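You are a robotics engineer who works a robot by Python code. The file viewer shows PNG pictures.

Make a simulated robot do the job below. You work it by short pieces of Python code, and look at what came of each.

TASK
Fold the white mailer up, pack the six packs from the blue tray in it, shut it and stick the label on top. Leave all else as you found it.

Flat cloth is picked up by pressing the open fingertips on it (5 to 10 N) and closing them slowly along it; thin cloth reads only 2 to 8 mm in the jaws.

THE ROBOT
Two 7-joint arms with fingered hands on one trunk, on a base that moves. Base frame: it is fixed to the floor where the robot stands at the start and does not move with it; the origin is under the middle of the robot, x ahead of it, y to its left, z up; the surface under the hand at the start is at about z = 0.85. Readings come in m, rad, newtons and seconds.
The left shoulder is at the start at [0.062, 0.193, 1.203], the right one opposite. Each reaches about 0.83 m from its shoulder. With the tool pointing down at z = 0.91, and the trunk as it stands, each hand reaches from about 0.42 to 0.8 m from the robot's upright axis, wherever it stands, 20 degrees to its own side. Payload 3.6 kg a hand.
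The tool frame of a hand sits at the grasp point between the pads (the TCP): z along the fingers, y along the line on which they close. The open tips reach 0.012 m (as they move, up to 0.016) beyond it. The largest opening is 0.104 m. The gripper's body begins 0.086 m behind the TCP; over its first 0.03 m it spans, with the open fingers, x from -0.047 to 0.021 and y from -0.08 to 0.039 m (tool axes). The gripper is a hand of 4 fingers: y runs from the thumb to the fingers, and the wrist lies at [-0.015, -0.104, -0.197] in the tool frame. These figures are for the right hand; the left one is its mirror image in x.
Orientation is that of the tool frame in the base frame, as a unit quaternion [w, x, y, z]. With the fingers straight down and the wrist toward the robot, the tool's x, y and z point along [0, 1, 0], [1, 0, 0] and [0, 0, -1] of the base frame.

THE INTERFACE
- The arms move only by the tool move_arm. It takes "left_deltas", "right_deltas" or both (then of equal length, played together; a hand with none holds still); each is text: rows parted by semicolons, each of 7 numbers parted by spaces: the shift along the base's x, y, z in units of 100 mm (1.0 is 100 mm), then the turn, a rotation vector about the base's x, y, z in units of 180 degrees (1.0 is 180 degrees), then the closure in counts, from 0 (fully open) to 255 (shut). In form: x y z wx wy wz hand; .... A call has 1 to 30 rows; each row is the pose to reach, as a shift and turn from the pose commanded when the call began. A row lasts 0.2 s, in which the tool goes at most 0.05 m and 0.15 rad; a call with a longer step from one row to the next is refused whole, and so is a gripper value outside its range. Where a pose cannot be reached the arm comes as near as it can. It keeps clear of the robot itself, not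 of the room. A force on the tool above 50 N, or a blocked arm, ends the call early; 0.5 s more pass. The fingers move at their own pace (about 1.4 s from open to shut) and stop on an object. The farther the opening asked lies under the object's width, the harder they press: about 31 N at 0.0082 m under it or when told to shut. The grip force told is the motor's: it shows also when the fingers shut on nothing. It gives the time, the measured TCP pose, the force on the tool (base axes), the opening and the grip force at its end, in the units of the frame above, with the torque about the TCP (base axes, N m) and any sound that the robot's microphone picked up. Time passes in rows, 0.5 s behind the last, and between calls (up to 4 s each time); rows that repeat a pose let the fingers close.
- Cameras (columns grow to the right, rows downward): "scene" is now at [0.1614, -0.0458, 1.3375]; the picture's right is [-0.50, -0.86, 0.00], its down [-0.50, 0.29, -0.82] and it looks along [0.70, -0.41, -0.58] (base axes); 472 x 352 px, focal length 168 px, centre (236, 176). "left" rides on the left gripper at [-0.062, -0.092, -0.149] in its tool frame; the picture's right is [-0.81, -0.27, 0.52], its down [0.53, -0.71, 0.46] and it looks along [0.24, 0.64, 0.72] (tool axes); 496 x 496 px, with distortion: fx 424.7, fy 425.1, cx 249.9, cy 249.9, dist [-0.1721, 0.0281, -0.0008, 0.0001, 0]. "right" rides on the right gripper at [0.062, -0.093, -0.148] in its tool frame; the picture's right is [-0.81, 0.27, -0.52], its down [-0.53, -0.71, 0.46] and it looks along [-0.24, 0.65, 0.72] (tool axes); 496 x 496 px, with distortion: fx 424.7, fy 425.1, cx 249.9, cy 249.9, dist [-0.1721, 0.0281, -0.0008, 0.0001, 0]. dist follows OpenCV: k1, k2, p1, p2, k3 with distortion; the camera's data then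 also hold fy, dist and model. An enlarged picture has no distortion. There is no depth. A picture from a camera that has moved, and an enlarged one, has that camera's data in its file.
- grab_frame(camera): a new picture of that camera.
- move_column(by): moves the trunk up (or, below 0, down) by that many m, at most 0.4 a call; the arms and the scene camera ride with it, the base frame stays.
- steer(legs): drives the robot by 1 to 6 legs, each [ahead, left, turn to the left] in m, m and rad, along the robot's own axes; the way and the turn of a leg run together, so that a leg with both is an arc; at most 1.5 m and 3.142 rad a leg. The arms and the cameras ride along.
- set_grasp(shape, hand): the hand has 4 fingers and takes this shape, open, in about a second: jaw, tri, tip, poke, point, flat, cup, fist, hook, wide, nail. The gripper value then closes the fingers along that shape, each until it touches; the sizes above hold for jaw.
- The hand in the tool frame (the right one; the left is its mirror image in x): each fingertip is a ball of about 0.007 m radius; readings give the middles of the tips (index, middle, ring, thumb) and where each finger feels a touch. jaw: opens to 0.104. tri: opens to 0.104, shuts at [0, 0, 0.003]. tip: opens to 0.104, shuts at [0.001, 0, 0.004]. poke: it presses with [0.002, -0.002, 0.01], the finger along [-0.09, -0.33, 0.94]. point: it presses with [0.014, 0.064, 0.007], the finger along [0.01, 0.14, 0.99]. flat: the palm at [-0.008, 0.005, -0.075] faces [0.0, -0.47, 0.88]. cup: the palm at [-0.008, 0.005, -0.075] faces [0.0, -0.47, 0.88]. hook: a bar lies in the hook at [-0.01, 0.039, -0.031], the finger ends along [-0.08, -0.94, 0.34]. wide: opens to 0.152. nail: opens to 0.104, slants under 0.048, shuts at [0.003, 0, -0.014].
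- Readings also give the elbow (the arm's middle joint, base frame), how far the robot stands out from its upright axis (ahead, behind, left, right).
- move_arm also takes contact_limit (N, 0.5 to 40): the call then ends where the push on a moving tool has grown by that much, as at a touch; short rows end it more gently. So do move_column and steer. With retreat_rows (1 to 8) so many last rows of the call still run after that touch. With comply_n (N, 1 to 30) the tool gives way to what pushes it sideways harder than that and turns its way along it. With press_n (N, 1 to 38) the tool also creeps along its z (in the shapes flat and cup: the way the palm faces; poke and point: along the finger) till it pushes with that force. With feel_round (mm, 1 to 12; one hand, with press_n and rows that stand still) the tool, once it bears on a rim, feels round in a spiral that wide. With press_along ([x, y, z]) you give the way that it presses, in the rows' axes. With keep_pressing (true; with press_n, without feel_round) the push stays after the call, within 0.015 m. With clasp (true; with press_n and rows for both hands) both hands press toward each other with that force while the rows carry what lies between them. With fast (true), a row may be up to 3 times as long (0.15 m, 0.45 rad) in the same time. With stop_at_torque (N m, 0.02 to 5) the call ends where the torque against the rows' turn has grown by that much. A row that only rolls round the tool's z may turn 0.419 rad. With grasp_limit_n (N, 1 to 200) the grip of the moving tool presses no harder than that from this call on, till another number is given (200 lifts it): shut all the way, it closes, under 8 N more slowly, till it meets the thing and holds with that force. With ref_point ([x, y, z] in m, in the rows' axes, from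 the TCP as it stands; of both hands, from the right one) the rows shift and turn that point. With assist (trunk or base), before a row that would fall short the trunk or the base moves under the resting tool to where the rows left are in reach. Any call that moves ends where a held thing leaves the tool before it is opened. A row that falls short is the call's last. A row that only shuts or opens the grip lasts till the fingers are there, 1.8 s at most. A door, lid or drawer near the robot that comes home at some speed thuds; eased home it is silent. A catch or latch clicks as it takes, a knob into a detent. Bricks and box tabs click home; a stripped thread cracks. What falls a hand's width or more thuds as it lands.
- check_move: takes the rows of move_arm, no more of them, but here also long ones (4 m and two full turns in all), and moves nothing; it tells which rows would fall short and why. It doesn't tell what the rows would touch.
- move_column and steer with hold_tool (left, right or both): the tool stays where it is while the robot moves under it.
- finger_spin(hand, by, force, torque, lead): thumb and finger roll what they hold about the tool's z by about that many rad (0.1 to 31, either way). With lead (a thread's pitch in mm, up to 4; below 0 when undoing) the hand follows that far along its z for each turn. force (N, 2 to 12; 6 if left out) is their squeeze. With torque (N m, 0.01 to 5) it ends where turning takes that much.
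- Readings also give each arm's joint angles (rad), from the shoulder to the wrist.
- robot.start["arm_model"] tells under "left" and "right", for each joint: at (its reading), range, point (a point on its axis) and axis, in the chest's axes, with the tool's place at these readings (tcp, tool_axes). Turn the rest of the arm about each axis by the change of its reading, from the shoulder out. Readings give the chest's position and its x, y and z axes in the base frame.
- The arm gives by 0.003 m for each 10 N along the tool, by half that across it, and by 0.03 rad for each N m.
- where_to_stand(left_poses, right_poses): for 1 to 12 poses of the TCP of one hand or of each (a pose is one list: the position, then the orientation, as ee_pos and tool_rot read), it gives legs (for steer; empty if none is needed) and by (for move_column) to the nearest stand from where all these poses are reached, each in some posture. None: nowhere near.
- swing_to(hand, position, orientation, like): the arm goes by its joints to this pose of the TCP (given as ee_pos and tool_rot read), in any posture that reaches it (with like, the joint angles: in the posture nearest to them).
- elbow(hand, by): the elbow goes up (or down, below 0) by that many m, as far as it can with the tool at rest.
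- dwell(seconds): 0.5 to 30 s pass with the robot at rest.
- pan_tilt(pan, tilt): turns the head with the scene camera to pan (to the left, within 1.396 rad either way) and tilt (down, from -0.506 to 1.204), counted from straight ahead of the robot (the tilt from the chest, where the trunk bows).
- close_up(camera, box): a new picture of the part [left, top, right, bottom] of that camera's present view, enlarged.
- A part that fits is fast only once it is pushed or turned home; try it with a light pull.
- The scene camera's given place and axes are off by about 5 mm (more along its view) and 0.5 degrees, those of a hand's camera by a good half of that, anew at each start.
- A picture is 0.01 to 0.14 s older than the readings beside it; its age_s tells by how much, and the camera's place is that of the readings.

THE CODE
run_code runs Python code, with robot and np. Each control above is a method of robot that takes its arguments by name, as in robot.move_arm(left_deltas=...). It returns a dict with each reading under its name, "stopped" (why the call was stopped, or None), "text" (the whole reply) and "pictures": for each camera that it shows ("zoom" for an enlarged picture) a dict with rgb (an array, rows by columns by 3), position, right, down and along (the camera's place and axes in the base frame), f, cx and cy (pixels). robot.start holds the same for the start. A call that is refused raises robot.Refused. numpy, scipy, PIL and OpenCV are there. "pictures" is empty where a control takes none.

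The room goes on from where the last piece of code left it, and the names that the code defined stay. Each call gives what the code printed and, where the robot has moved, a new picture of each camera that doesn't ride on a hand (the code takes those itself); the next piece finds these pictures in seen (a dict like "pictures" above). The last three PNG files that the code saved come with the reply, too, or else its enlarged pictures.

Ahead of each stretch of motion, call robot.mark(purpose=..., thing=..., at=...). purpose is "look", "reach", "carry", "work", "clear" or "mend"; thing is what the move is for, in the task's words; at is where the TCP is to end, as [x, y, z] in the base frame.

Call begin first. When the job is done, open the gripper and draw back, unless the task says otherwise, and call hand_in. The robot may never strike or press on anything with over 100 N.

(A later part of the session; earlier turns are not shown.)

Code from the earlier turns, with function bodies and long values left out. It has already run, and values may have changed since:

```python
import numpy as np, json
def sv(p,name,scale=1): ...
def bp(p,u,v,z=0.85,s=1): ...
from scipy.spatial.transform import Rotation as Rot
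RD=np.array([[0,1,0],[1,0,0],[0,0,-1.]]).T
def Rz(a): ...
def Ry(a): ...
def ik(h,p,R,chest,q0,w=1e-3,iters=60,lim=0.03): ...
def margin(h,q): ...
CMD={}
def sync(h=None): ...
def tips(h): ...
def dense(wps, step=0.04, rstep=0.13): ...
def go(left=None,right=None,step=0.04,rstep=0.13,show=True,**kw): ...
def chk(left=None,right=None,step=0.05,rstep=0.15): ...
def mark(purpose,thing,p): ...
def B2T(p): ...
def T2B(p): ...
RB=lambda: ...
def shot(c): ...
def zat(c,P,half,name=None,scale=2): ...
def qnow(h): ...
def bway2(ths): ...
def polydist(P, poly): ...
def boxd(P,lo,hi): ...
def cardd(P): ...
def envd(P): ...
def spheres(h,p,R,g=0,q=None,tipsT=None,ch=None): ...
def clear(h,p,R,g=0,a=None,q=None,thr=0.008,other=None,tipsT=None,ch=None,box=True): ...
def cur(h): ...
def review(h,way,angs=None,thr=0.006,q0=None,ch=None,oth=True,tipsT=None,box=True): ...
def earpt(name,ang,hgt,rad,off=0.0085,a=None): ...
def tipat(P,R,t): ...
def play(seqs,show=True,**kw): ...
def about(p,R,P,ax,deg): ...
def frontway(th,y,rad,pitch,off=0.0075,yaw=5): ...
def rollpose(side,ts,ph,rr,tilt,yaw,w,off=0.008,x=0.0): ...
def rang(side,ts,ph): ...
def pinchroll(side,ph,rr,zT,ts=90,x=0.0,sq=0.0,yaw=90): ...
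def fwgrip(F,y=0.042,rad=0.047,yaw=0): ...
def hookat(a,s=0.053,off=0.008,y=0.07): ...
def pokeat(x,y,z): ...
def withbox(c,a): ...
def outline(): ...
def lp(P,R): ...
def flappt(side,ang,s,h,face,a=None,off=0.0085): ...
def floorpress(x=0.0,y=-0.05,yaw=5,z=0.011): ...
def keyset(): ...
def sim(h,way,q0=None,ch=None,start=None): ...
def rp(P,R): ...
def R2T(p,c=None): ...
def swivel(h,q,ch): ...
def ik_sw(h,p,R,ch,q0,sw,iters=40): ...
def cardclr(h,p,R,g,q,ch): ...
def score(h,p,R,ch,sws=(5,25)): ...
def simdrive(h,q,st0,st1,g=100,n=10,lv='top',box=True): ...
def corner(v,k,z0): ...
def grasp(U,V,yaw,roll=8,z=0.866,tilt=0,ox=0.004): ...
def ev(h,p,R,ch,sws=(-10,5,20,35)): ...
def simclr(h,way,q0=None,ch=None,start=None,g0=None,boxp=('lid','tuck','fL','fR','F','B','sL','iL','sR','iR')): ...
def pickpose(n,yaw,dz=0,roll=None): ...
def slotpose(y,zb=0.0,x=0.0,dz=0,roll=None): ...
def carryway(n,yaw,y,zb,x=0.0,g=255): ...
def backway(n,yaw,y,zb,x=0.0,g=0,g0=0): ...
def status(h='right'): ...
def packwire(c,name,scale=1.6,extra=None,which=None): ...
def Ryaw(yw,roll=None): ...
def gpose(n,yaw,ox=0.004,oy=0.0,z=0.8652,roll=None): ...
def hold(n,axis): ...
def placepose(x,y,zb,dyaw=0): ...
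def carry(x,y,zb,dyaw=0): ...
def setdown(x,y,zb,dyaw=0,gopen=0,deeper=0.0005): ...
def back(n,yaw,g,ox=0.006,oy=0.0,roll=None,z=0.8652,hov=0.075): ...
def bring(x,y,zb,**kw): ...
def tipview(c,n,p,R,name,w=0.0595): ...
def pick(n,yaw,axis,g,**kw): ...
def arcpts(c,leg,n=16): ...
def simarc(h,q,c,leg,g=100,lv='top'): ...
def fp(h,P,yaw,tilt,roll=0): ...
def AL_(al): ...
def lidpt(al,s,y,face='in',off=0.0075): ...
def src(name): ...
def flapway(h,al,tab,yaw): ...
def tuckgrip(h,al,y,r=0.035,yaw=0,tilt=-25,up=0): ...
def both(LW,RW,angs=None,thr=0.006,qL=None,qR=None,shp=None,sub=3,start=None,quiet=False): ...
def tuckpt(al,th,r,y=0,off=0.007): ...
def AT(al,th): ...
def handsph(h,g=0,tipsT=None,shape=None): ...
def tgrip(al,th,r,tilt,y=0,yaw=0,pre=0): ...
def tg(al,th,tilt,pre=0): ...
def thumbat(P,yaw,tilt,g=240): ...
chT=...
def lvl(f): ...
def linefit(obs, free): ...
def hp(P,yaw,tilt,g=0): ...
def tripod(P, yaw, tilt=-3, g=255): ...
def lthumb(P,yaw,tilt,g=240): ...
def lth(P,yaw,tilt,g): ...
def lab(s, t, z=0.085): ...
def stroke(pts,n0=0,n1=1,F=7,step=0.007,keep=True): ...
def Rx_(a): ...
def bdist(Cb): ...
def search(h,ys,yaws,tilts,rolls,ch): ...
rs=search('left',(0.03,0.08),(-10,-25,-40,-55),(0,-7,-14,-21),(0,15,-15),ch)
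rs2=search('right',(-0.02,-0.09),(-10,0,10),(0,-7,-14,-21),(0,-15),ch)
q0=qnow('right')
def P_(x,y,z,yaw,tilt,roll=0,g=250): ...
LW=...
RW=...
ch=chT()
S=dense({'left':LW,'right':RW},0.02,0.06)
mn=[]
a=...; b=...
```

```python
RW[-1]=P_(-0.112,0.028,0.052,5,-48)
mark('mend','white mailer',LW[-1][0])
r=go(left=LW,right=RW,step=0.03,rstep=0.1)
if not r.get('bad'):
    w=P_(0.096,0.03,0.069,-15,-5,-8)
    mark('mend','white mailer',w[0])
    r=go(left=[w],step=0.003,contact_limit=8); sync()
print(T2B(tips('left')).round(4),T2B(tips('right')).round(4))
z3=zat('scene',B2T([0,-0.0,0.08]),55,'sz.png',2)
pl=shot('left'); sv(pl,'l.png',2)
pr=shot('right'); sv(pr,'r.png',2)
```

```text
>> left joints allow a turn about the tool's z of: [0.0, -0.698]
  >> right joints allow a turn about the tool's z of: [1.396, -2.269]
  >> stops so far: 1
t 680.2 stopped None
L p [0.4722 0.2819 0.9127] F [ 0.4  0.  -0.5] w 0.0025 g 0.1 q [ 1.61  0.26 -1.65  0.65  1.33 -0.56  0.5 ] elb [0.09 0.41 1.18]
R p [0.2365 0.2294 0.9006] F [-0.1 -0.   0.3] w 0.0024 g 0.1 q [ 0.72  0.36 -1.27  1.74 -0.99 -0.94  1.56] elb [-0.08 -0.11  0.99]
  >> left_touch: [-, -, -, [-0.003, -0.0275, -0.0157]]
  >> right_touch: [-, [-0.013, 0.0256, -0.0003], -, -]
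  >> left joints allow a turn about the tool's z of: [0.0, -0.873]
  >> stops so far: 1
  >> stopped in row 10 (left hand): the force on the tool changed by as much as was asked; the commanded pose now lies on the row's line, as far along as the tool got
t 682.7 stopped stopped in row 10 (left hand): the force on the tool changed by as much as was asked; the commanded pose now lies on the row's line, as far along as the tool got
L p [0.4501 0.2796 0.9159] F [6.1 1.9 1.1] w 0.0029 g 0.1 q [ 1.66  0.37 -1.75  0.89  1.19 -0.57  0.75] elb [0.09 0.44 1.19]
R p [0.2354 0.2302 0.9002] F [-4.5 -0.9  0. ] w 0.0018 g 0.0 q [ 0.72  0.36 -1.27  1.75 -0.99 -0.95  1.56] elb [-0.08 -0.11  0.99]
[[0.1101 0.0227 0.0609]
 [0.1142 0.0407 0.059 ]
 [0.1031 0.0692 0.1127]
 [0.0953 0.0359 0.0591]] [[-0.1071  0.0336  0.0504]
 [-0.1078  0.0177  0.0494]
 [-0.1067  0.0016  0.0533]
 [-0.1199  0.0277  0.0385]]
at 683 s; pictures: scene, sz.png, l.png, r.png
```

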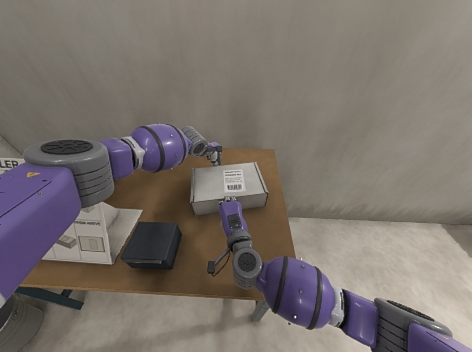

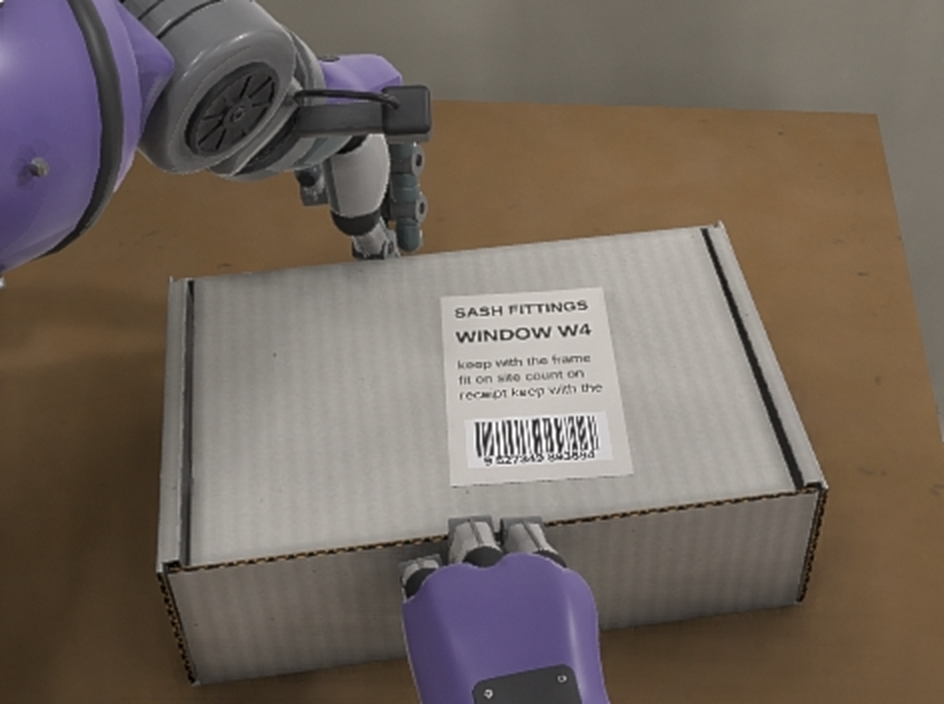

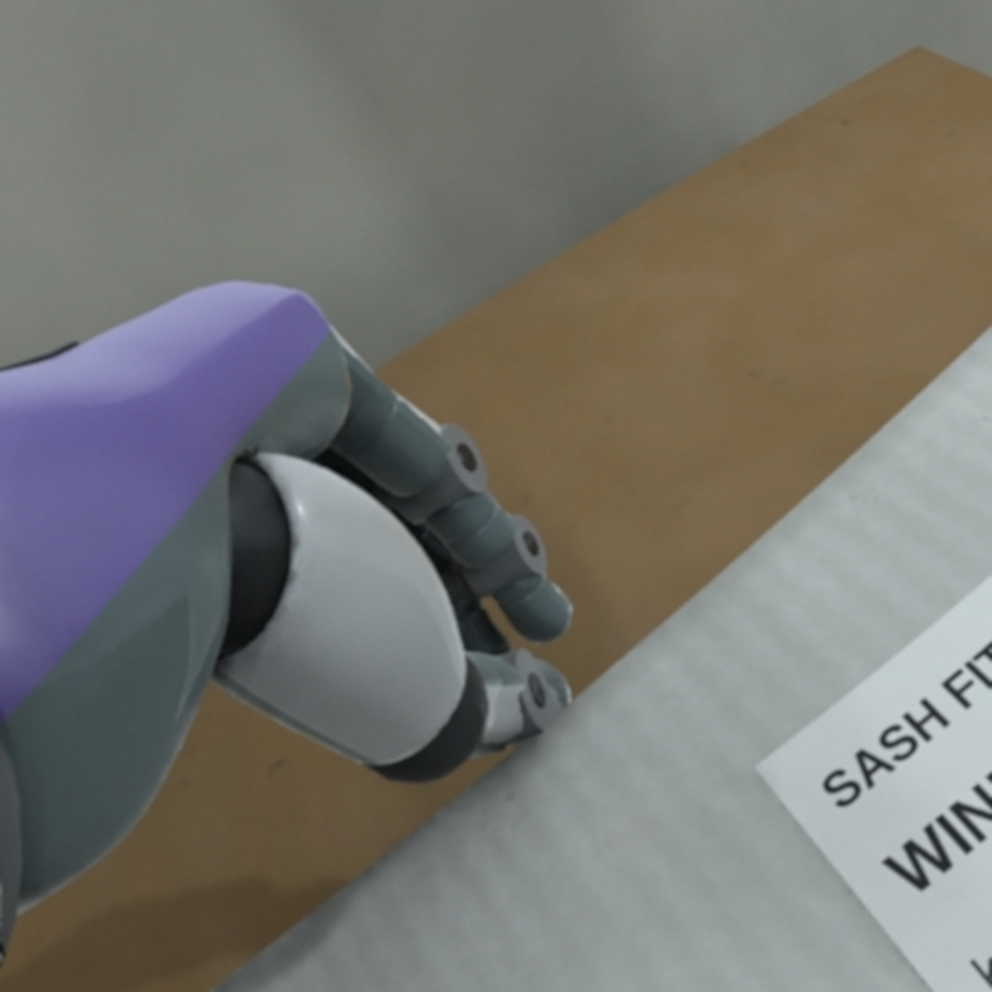

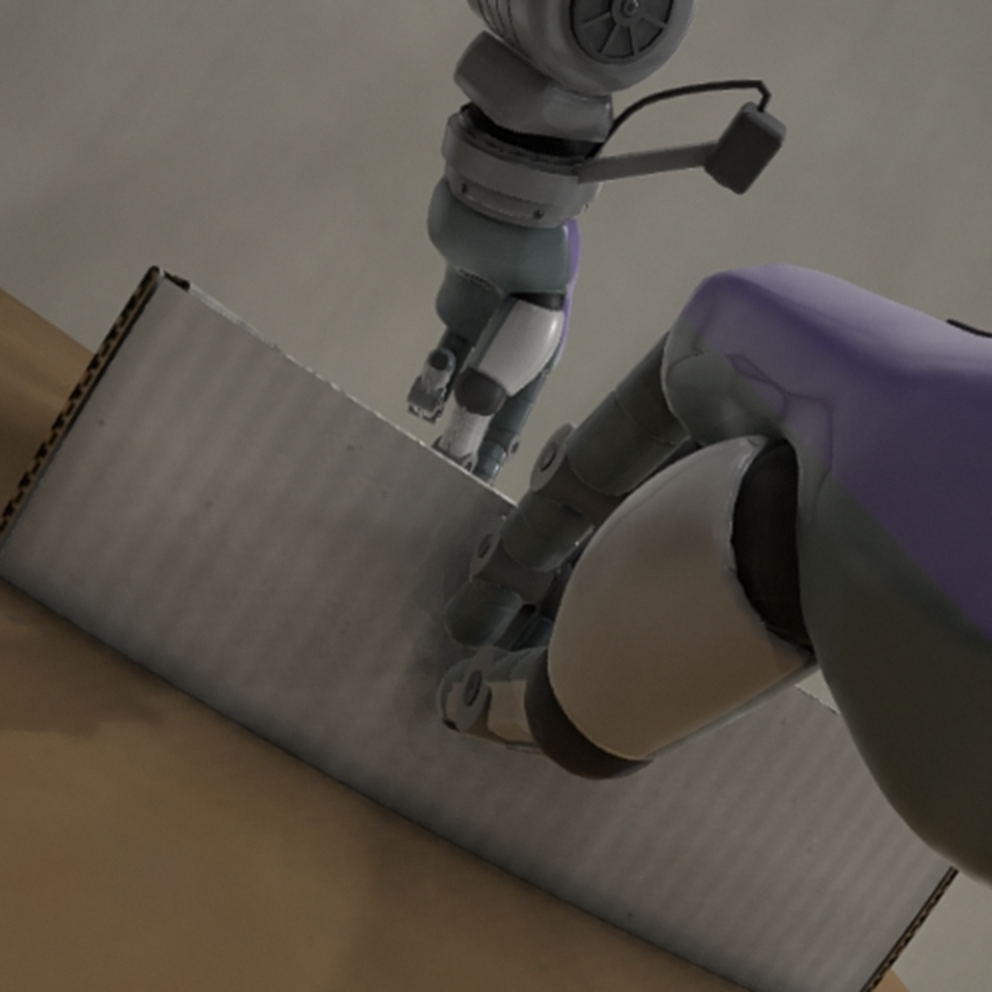

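```python
LW=[P_(0.122,0.03,0.072,-15,-5,-8),P_(0.122,0.035,0.112,-15,-8,-6,245),P_(0.07,0.07,0.17,-18,-16,-3,150),P_(-0.02,0.12,0.22,-20,-25,0,40),P_(-0.08,0.14,0.24,-20,-30,0,0)]
RW=[P_(-0.126,0.026,0.056,5,-47),P_(-0.14,0.01,0.09,6,-44,0,245),P_(-0.16,-0.04,0.15,6,-38,0,150),P_(-0.17,-0.10,0.20,5,-33,0,40),P_(-0.17,-0.14,0.22,4,-30,0,0)]
qL,qR=both(LW,RW,thr=0.02,sub=4)
print(simclr('left',LW)[1],simclr('right',RW)[1])
print(LW[-1][0].round(3),RW[-1][0].round(3))
chk(left=LW,right=RW)
```

```text
0 L [0.122 0.03  0.072] m0.71 {'B:indexTip': 19, 'B:thumb': -1, 'B:thumbTip': 4, 'lid:thumb': 0, 'lid:thumbTip': 12} | R [-0.126  0.026  0.056] m0.69 {'F:indexP': 17, 'F:index': 11, 'F:indexTip': 10, 'F:middleP': 20, 'F:middle': 8, 'F:middleTip': 8, 'F:ringP': 12, 'F:ring': 7, 'F:ringTip': 9, 'tuck:indexTip': 19, 'tuck:middle': 19, 'tuck:middleTip': 18, 'tuck:ring': 19, 'tuck:ringTip': 19} 
1 L [0.122 0.035 0.112] m0.74 {'B:thumb': 15, 'B:thumbTip': 17, 'lid:thumb': 16, 'lid:thumbTip': 18} | R [-0.14  0.01  0.09] m0.50 {'F:indexTip': 20, 'F:middle': 18, 'F:middleTip': 18, 'F:ring': 18, 'F:ringTip': 19} 
2 L [0.07 0.07 0.17] m0.79 {} | R [-0.16 -0.04  0.15] m0.21 {} 
3 L [-0.02  0.12  0.22] m0.41 {} | R [-0.17 -0.1   0.2 ] m0.05 {} 
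4 L [-0.08  0.14  0.24] m0.13 {} | R [-0.17 -0.14  0.22] m0.04 {} 
{'m': 0.13, 'e': 0.0001, 'sw': 4, 'lid': (13, 'thumb'), 'B': (12, 'thumb')} {'m': 0.04, 'e': 0.0, 'sw': -21}
[0.248 0.347 1.093] [0.214 0.055 1.073]
every row is in reach
left fingertips at the last pose, as now bent (base frame): [[0.647, -0.32, 1.092], [0.656, -0.304, 1.092], [0.625, -0.27, 1.136], [0.637, -0.304, 1.084]]
right fingertips at the last pose, as now bent (base frame): [[0.529, -0.567, 1.074], [0.526, -0.584, 1.074], [0.526, -0.6, 1.078], [0.513, -0.572, 1.066]]
at 683 s; pictures: scene
```

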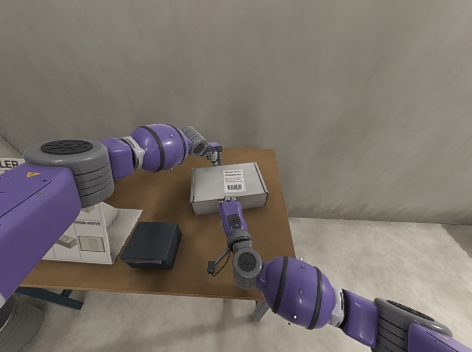

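```python
LW=[P_(0.122,0.03,0.072,-15,-5,-8),P_(0.122,0.035,0.112,-15,-8,-6,245),P_(0.09,0.08,0.165,-18,-16,-3,150),P_(0.045,0.14,0.20,-20,-25,0,40),P_(0.02,0.17,0.22,-20,-30,0,0)]
RW=[P_(-0.126,0.026,0.056,5,-47),P_(-0.138,-0.005,0.085,6,-46,0,245),P_(-0.145,-0.09,0.125,6,-44,0,170),P_(-0.145,-0.19,0.16,5,-42,0,50),P_(-0.14,-0.25,0.18,4,-42,0,0)]
qL,qR=both(LW,RW,thr=0.015,sub=4)
dl=simclr('left',LW)[1]; dr=simclr('right',RW)[1]; print(dl,dr)
if dl['m']>0.25 and dr['m']>0.25 and 'card' not in dl and 'disp' not in dr:
    mark('clear','white mailer',LW[-1][0])
    r=go(left=LW,right=RW,step=0.025,rstep=0.1)
    z3=zat('scene',B2T([0,-0.0,0.06]),50,'sz.png',2)
    z4=zat('scene',np.array([0.25,0.62,0.9]),110,'sw.png',2)
    pl=shot('left'); sv(pl,'l.png',2)
```

```text
0 L [0.122 0.03  0.072] m0.71 {'B:thumb': -1, 'B:thumbTip': 4, 'lid:thumb': 0, 'lid:thumbTip': 12} | R [-0.126  0.026  0.056] m0.69 {'F:index': 11, 'F:indexTip': 10, 'F:middle': 8, 'F:middleTip': 8, 'F:ringP': 12, 'F:ring': 7, 'F:ringTip': 9} 
1 L [0.122 0.035 0.112] m0.74 {} | R [-0.138 -0.005  0.085] m0.52 {} 
2 L [0.09  0.08  0.165] m0.79 {} | R [-0.145 -0.09   0.125] m0.31 {} 
3 L [0.045 0.14  0.2  ] m0.70 {} | R [-0.145 -0.19   0.16 ] m0.26 {} 
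4 L [0.02 0.17 0.22] m0.54 {} | R [-0.14 -0.25  0.18] m0.27 {} 
{'m': 0.54, 'e': 0.0, 'sw': 5, 'lid': (13, 'thumb'), 'B': (12, 'thumb'), 'card': (63, 'forearm')} {'m': 0.26, 'e': 0.0, 'sw': -1}
at 683 s; pictures: none, as the robot has not moved
```

```python
mark('clear','white mailer',LW[-1][0])
r=go(left=LW,right=RW,step=0.025,rstep=0.1)
z3=zat('scene',B2T([0,-0.0,0.06]),50,'sz.png',2)
z4=zat('scene',np.array([0.25,0.62,0.9]),110,'sw.png',2)
pr=shot('right'); sv(pr,'r.png',2)
```

```text
>> left joints allow a turn about the tool's z of: [0.524, -2.269]
  >> right joints allow a turn about the tool's z of: [1.745, -5.061]
  >> stops so far: 1
t 686.2 stopped None
L p [0.339  0.3955 1.0704] F [-0.1 -0.3  0.7] w 0.0955 g 0.1 q [ 1.72  1.15 -1.63  1.99  0.29 -0.71  1.34] elb [-0.06  0.63  1.24]
R p [ 0.2643 -0.0478  1.0337] F [-0.2 -0.5  0.3] w 0.0961 g 0.0 q [ 0.83  1.27 -0.96  2.2  -0.37 -0.61  1.59] elb [-0.13 -0.32  1.17]
at 690 s; pictures: scene, sz.png, sw.png, r.png
```

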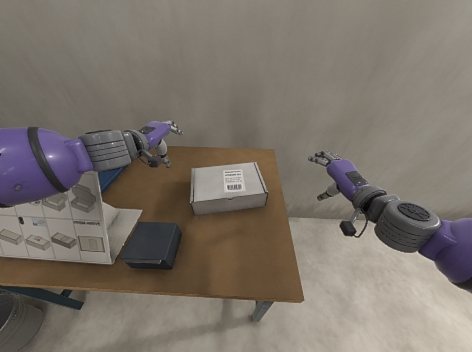

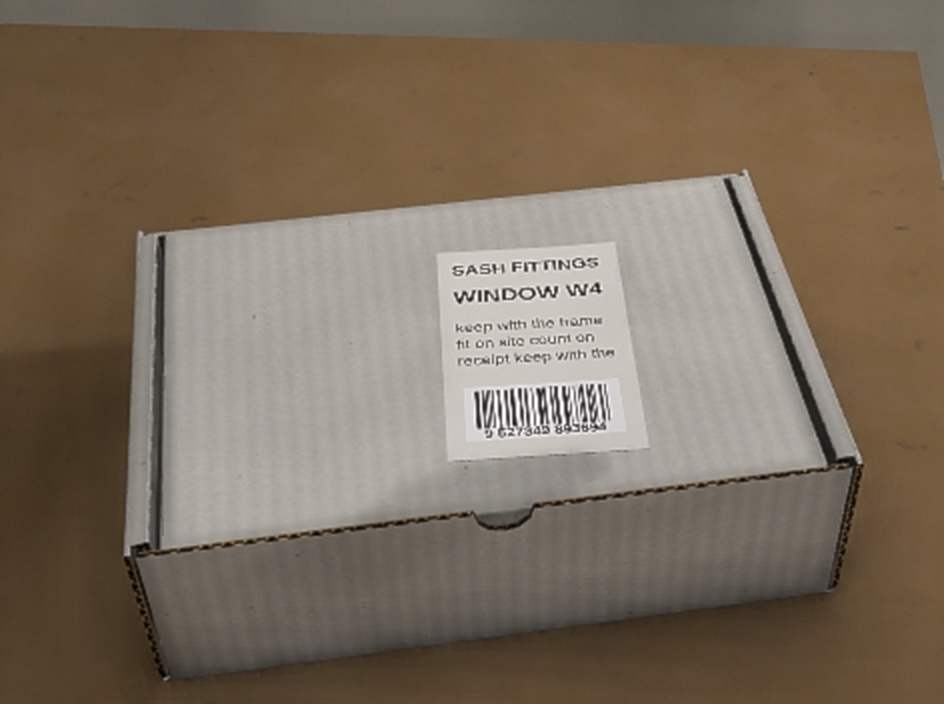

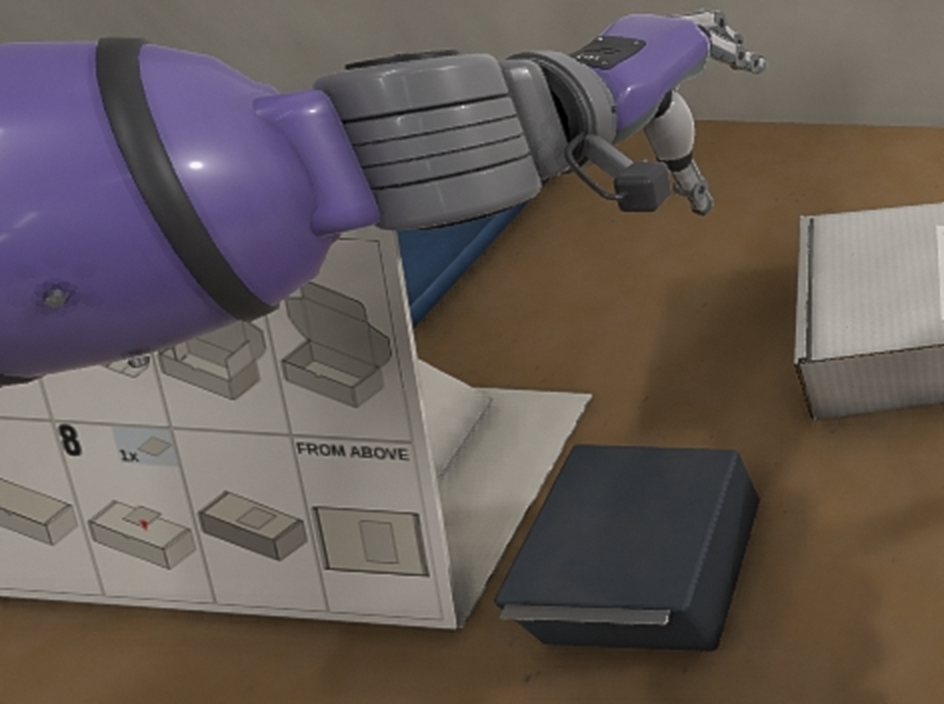

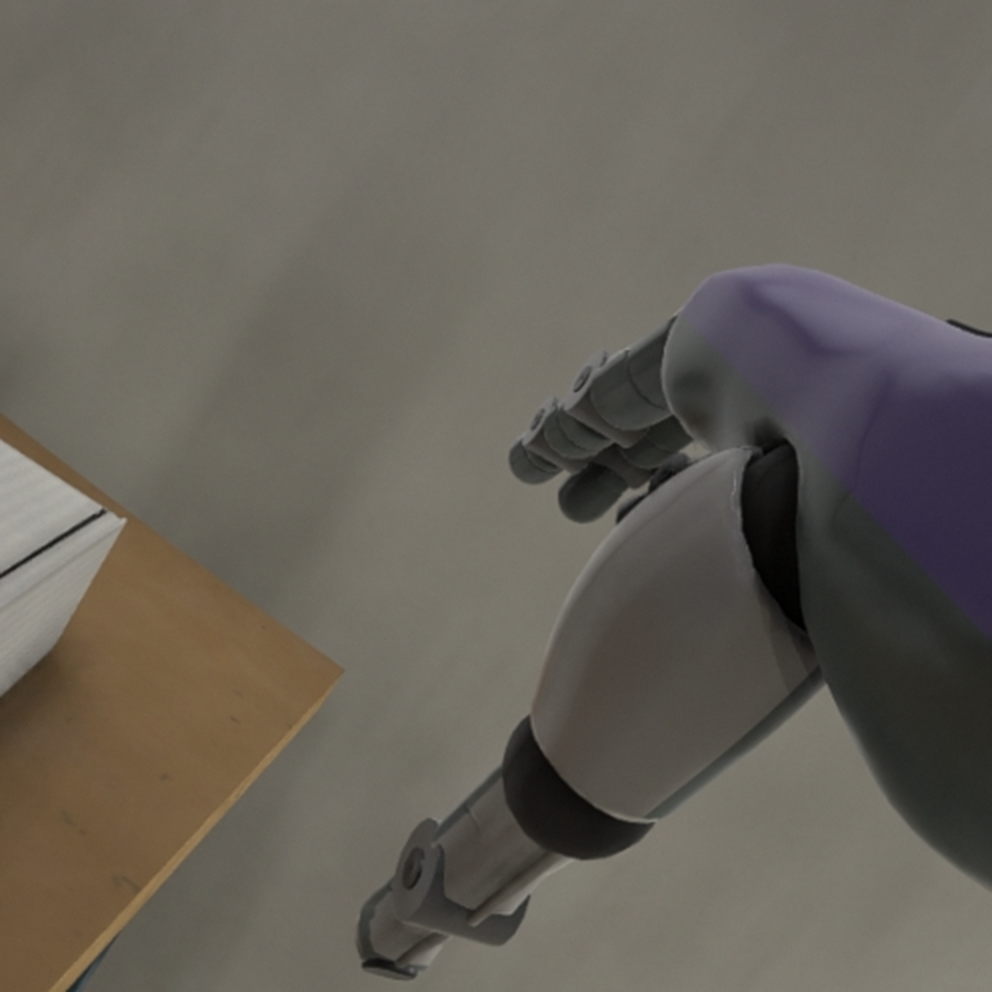

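```python
C={nm:bp(z3,*a,0.933,2) for nm,a in dict(BL=(138,233),BR=(747,172),FR=(862,461),FL=(124,556)).items()}
cen=np.mean(list(C.values()),0); dd=(C['BL']-C['BR'])+(C['FL']-C['FR']); ang=np.degrees(np.arctan2(-dd[0],dd[1])); print('box',cen.round(4),round(ang,1))
Lc=np.array([(bp(z3,*a,0.929,2)-cen)@Rz(ang) for a in((437,253),(614,242),(650,448),(448,461))]); print(Lc.round(4),'centre',Lc.mean(0).round(4))
d=(Lc[0]-Lc[3])+(Lc[1]-Lc[2]); print('yaw',np.degrees(np.arctan2(d[1],d[0])).round(1))
import cv2
Hh=cv2.getPerspectiveTransform(np.float32([(314,507),(419,513),(429,575),(323,569)]),np.float32([(0.088,0.135),(0.088,-0.135),(-0.088,-0.135),(-0.088,0.135)]))
sp=cv2.perspectiveTransform(np.float32([[(359,520),(390,522),(397,564),(366,562)]]),Hh)[0]; print('card',sp.round(3),sp.mean(0).round(4))
za=zat('scene',cen+[0,0,-0.005],24,'a.png',2)
pl=shot('left'); sv(pl,'l.png',2)
```

```text
box [0.3432 0.2243 0.933 ] 12.3
[[ 0.0585  0.0086 -0.004 ]
 [ 0.0535 -0.0674 -0.004 ]
 [-0.064  -0.0586 -0.004 ]
 [-0.0583  0.0173 -0.004 ]] centre [-0.0026 -0.025  -0.004 ]
yaw -4.3
card [[ 0.058  0.023]
 [ 0.057 -0.056]
 [-0.062 -0.057]
 [-0.061  0.022]] [-0.002 -0.017]
at 693 s; pictures: a.png, l.png
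```

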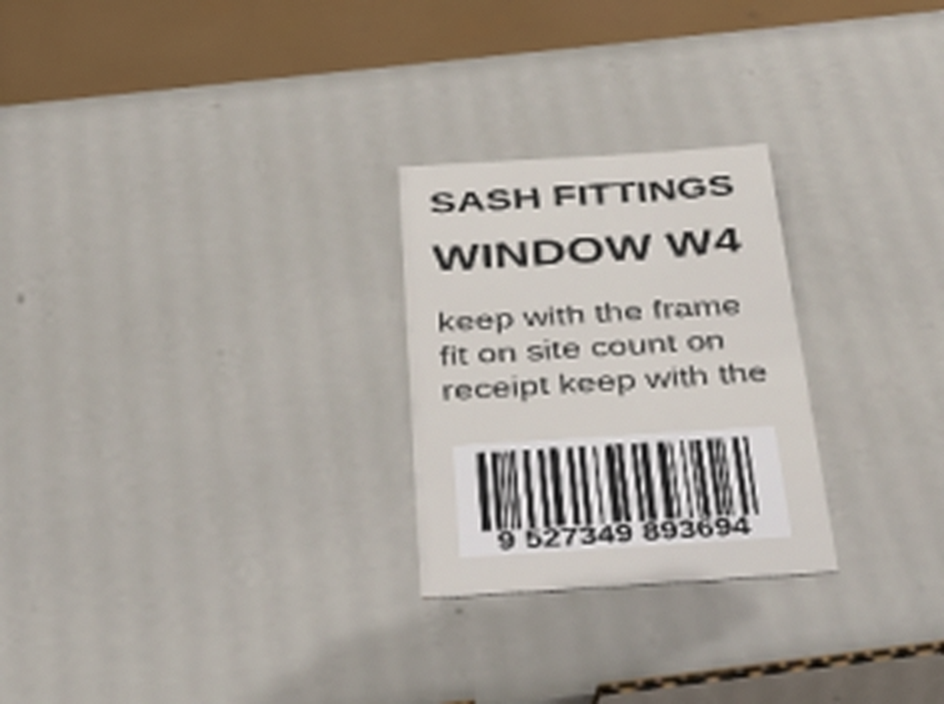

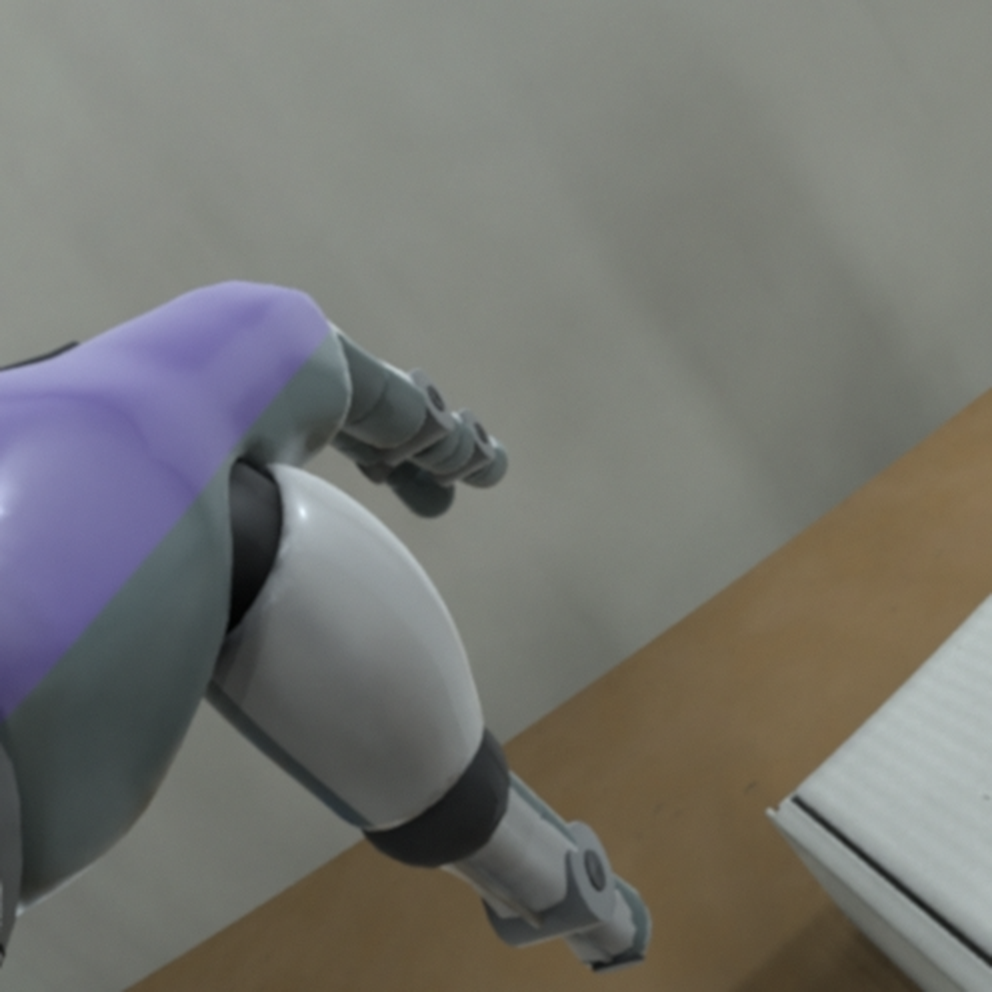

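Request:
hand_in()

```text
Handed in.
```

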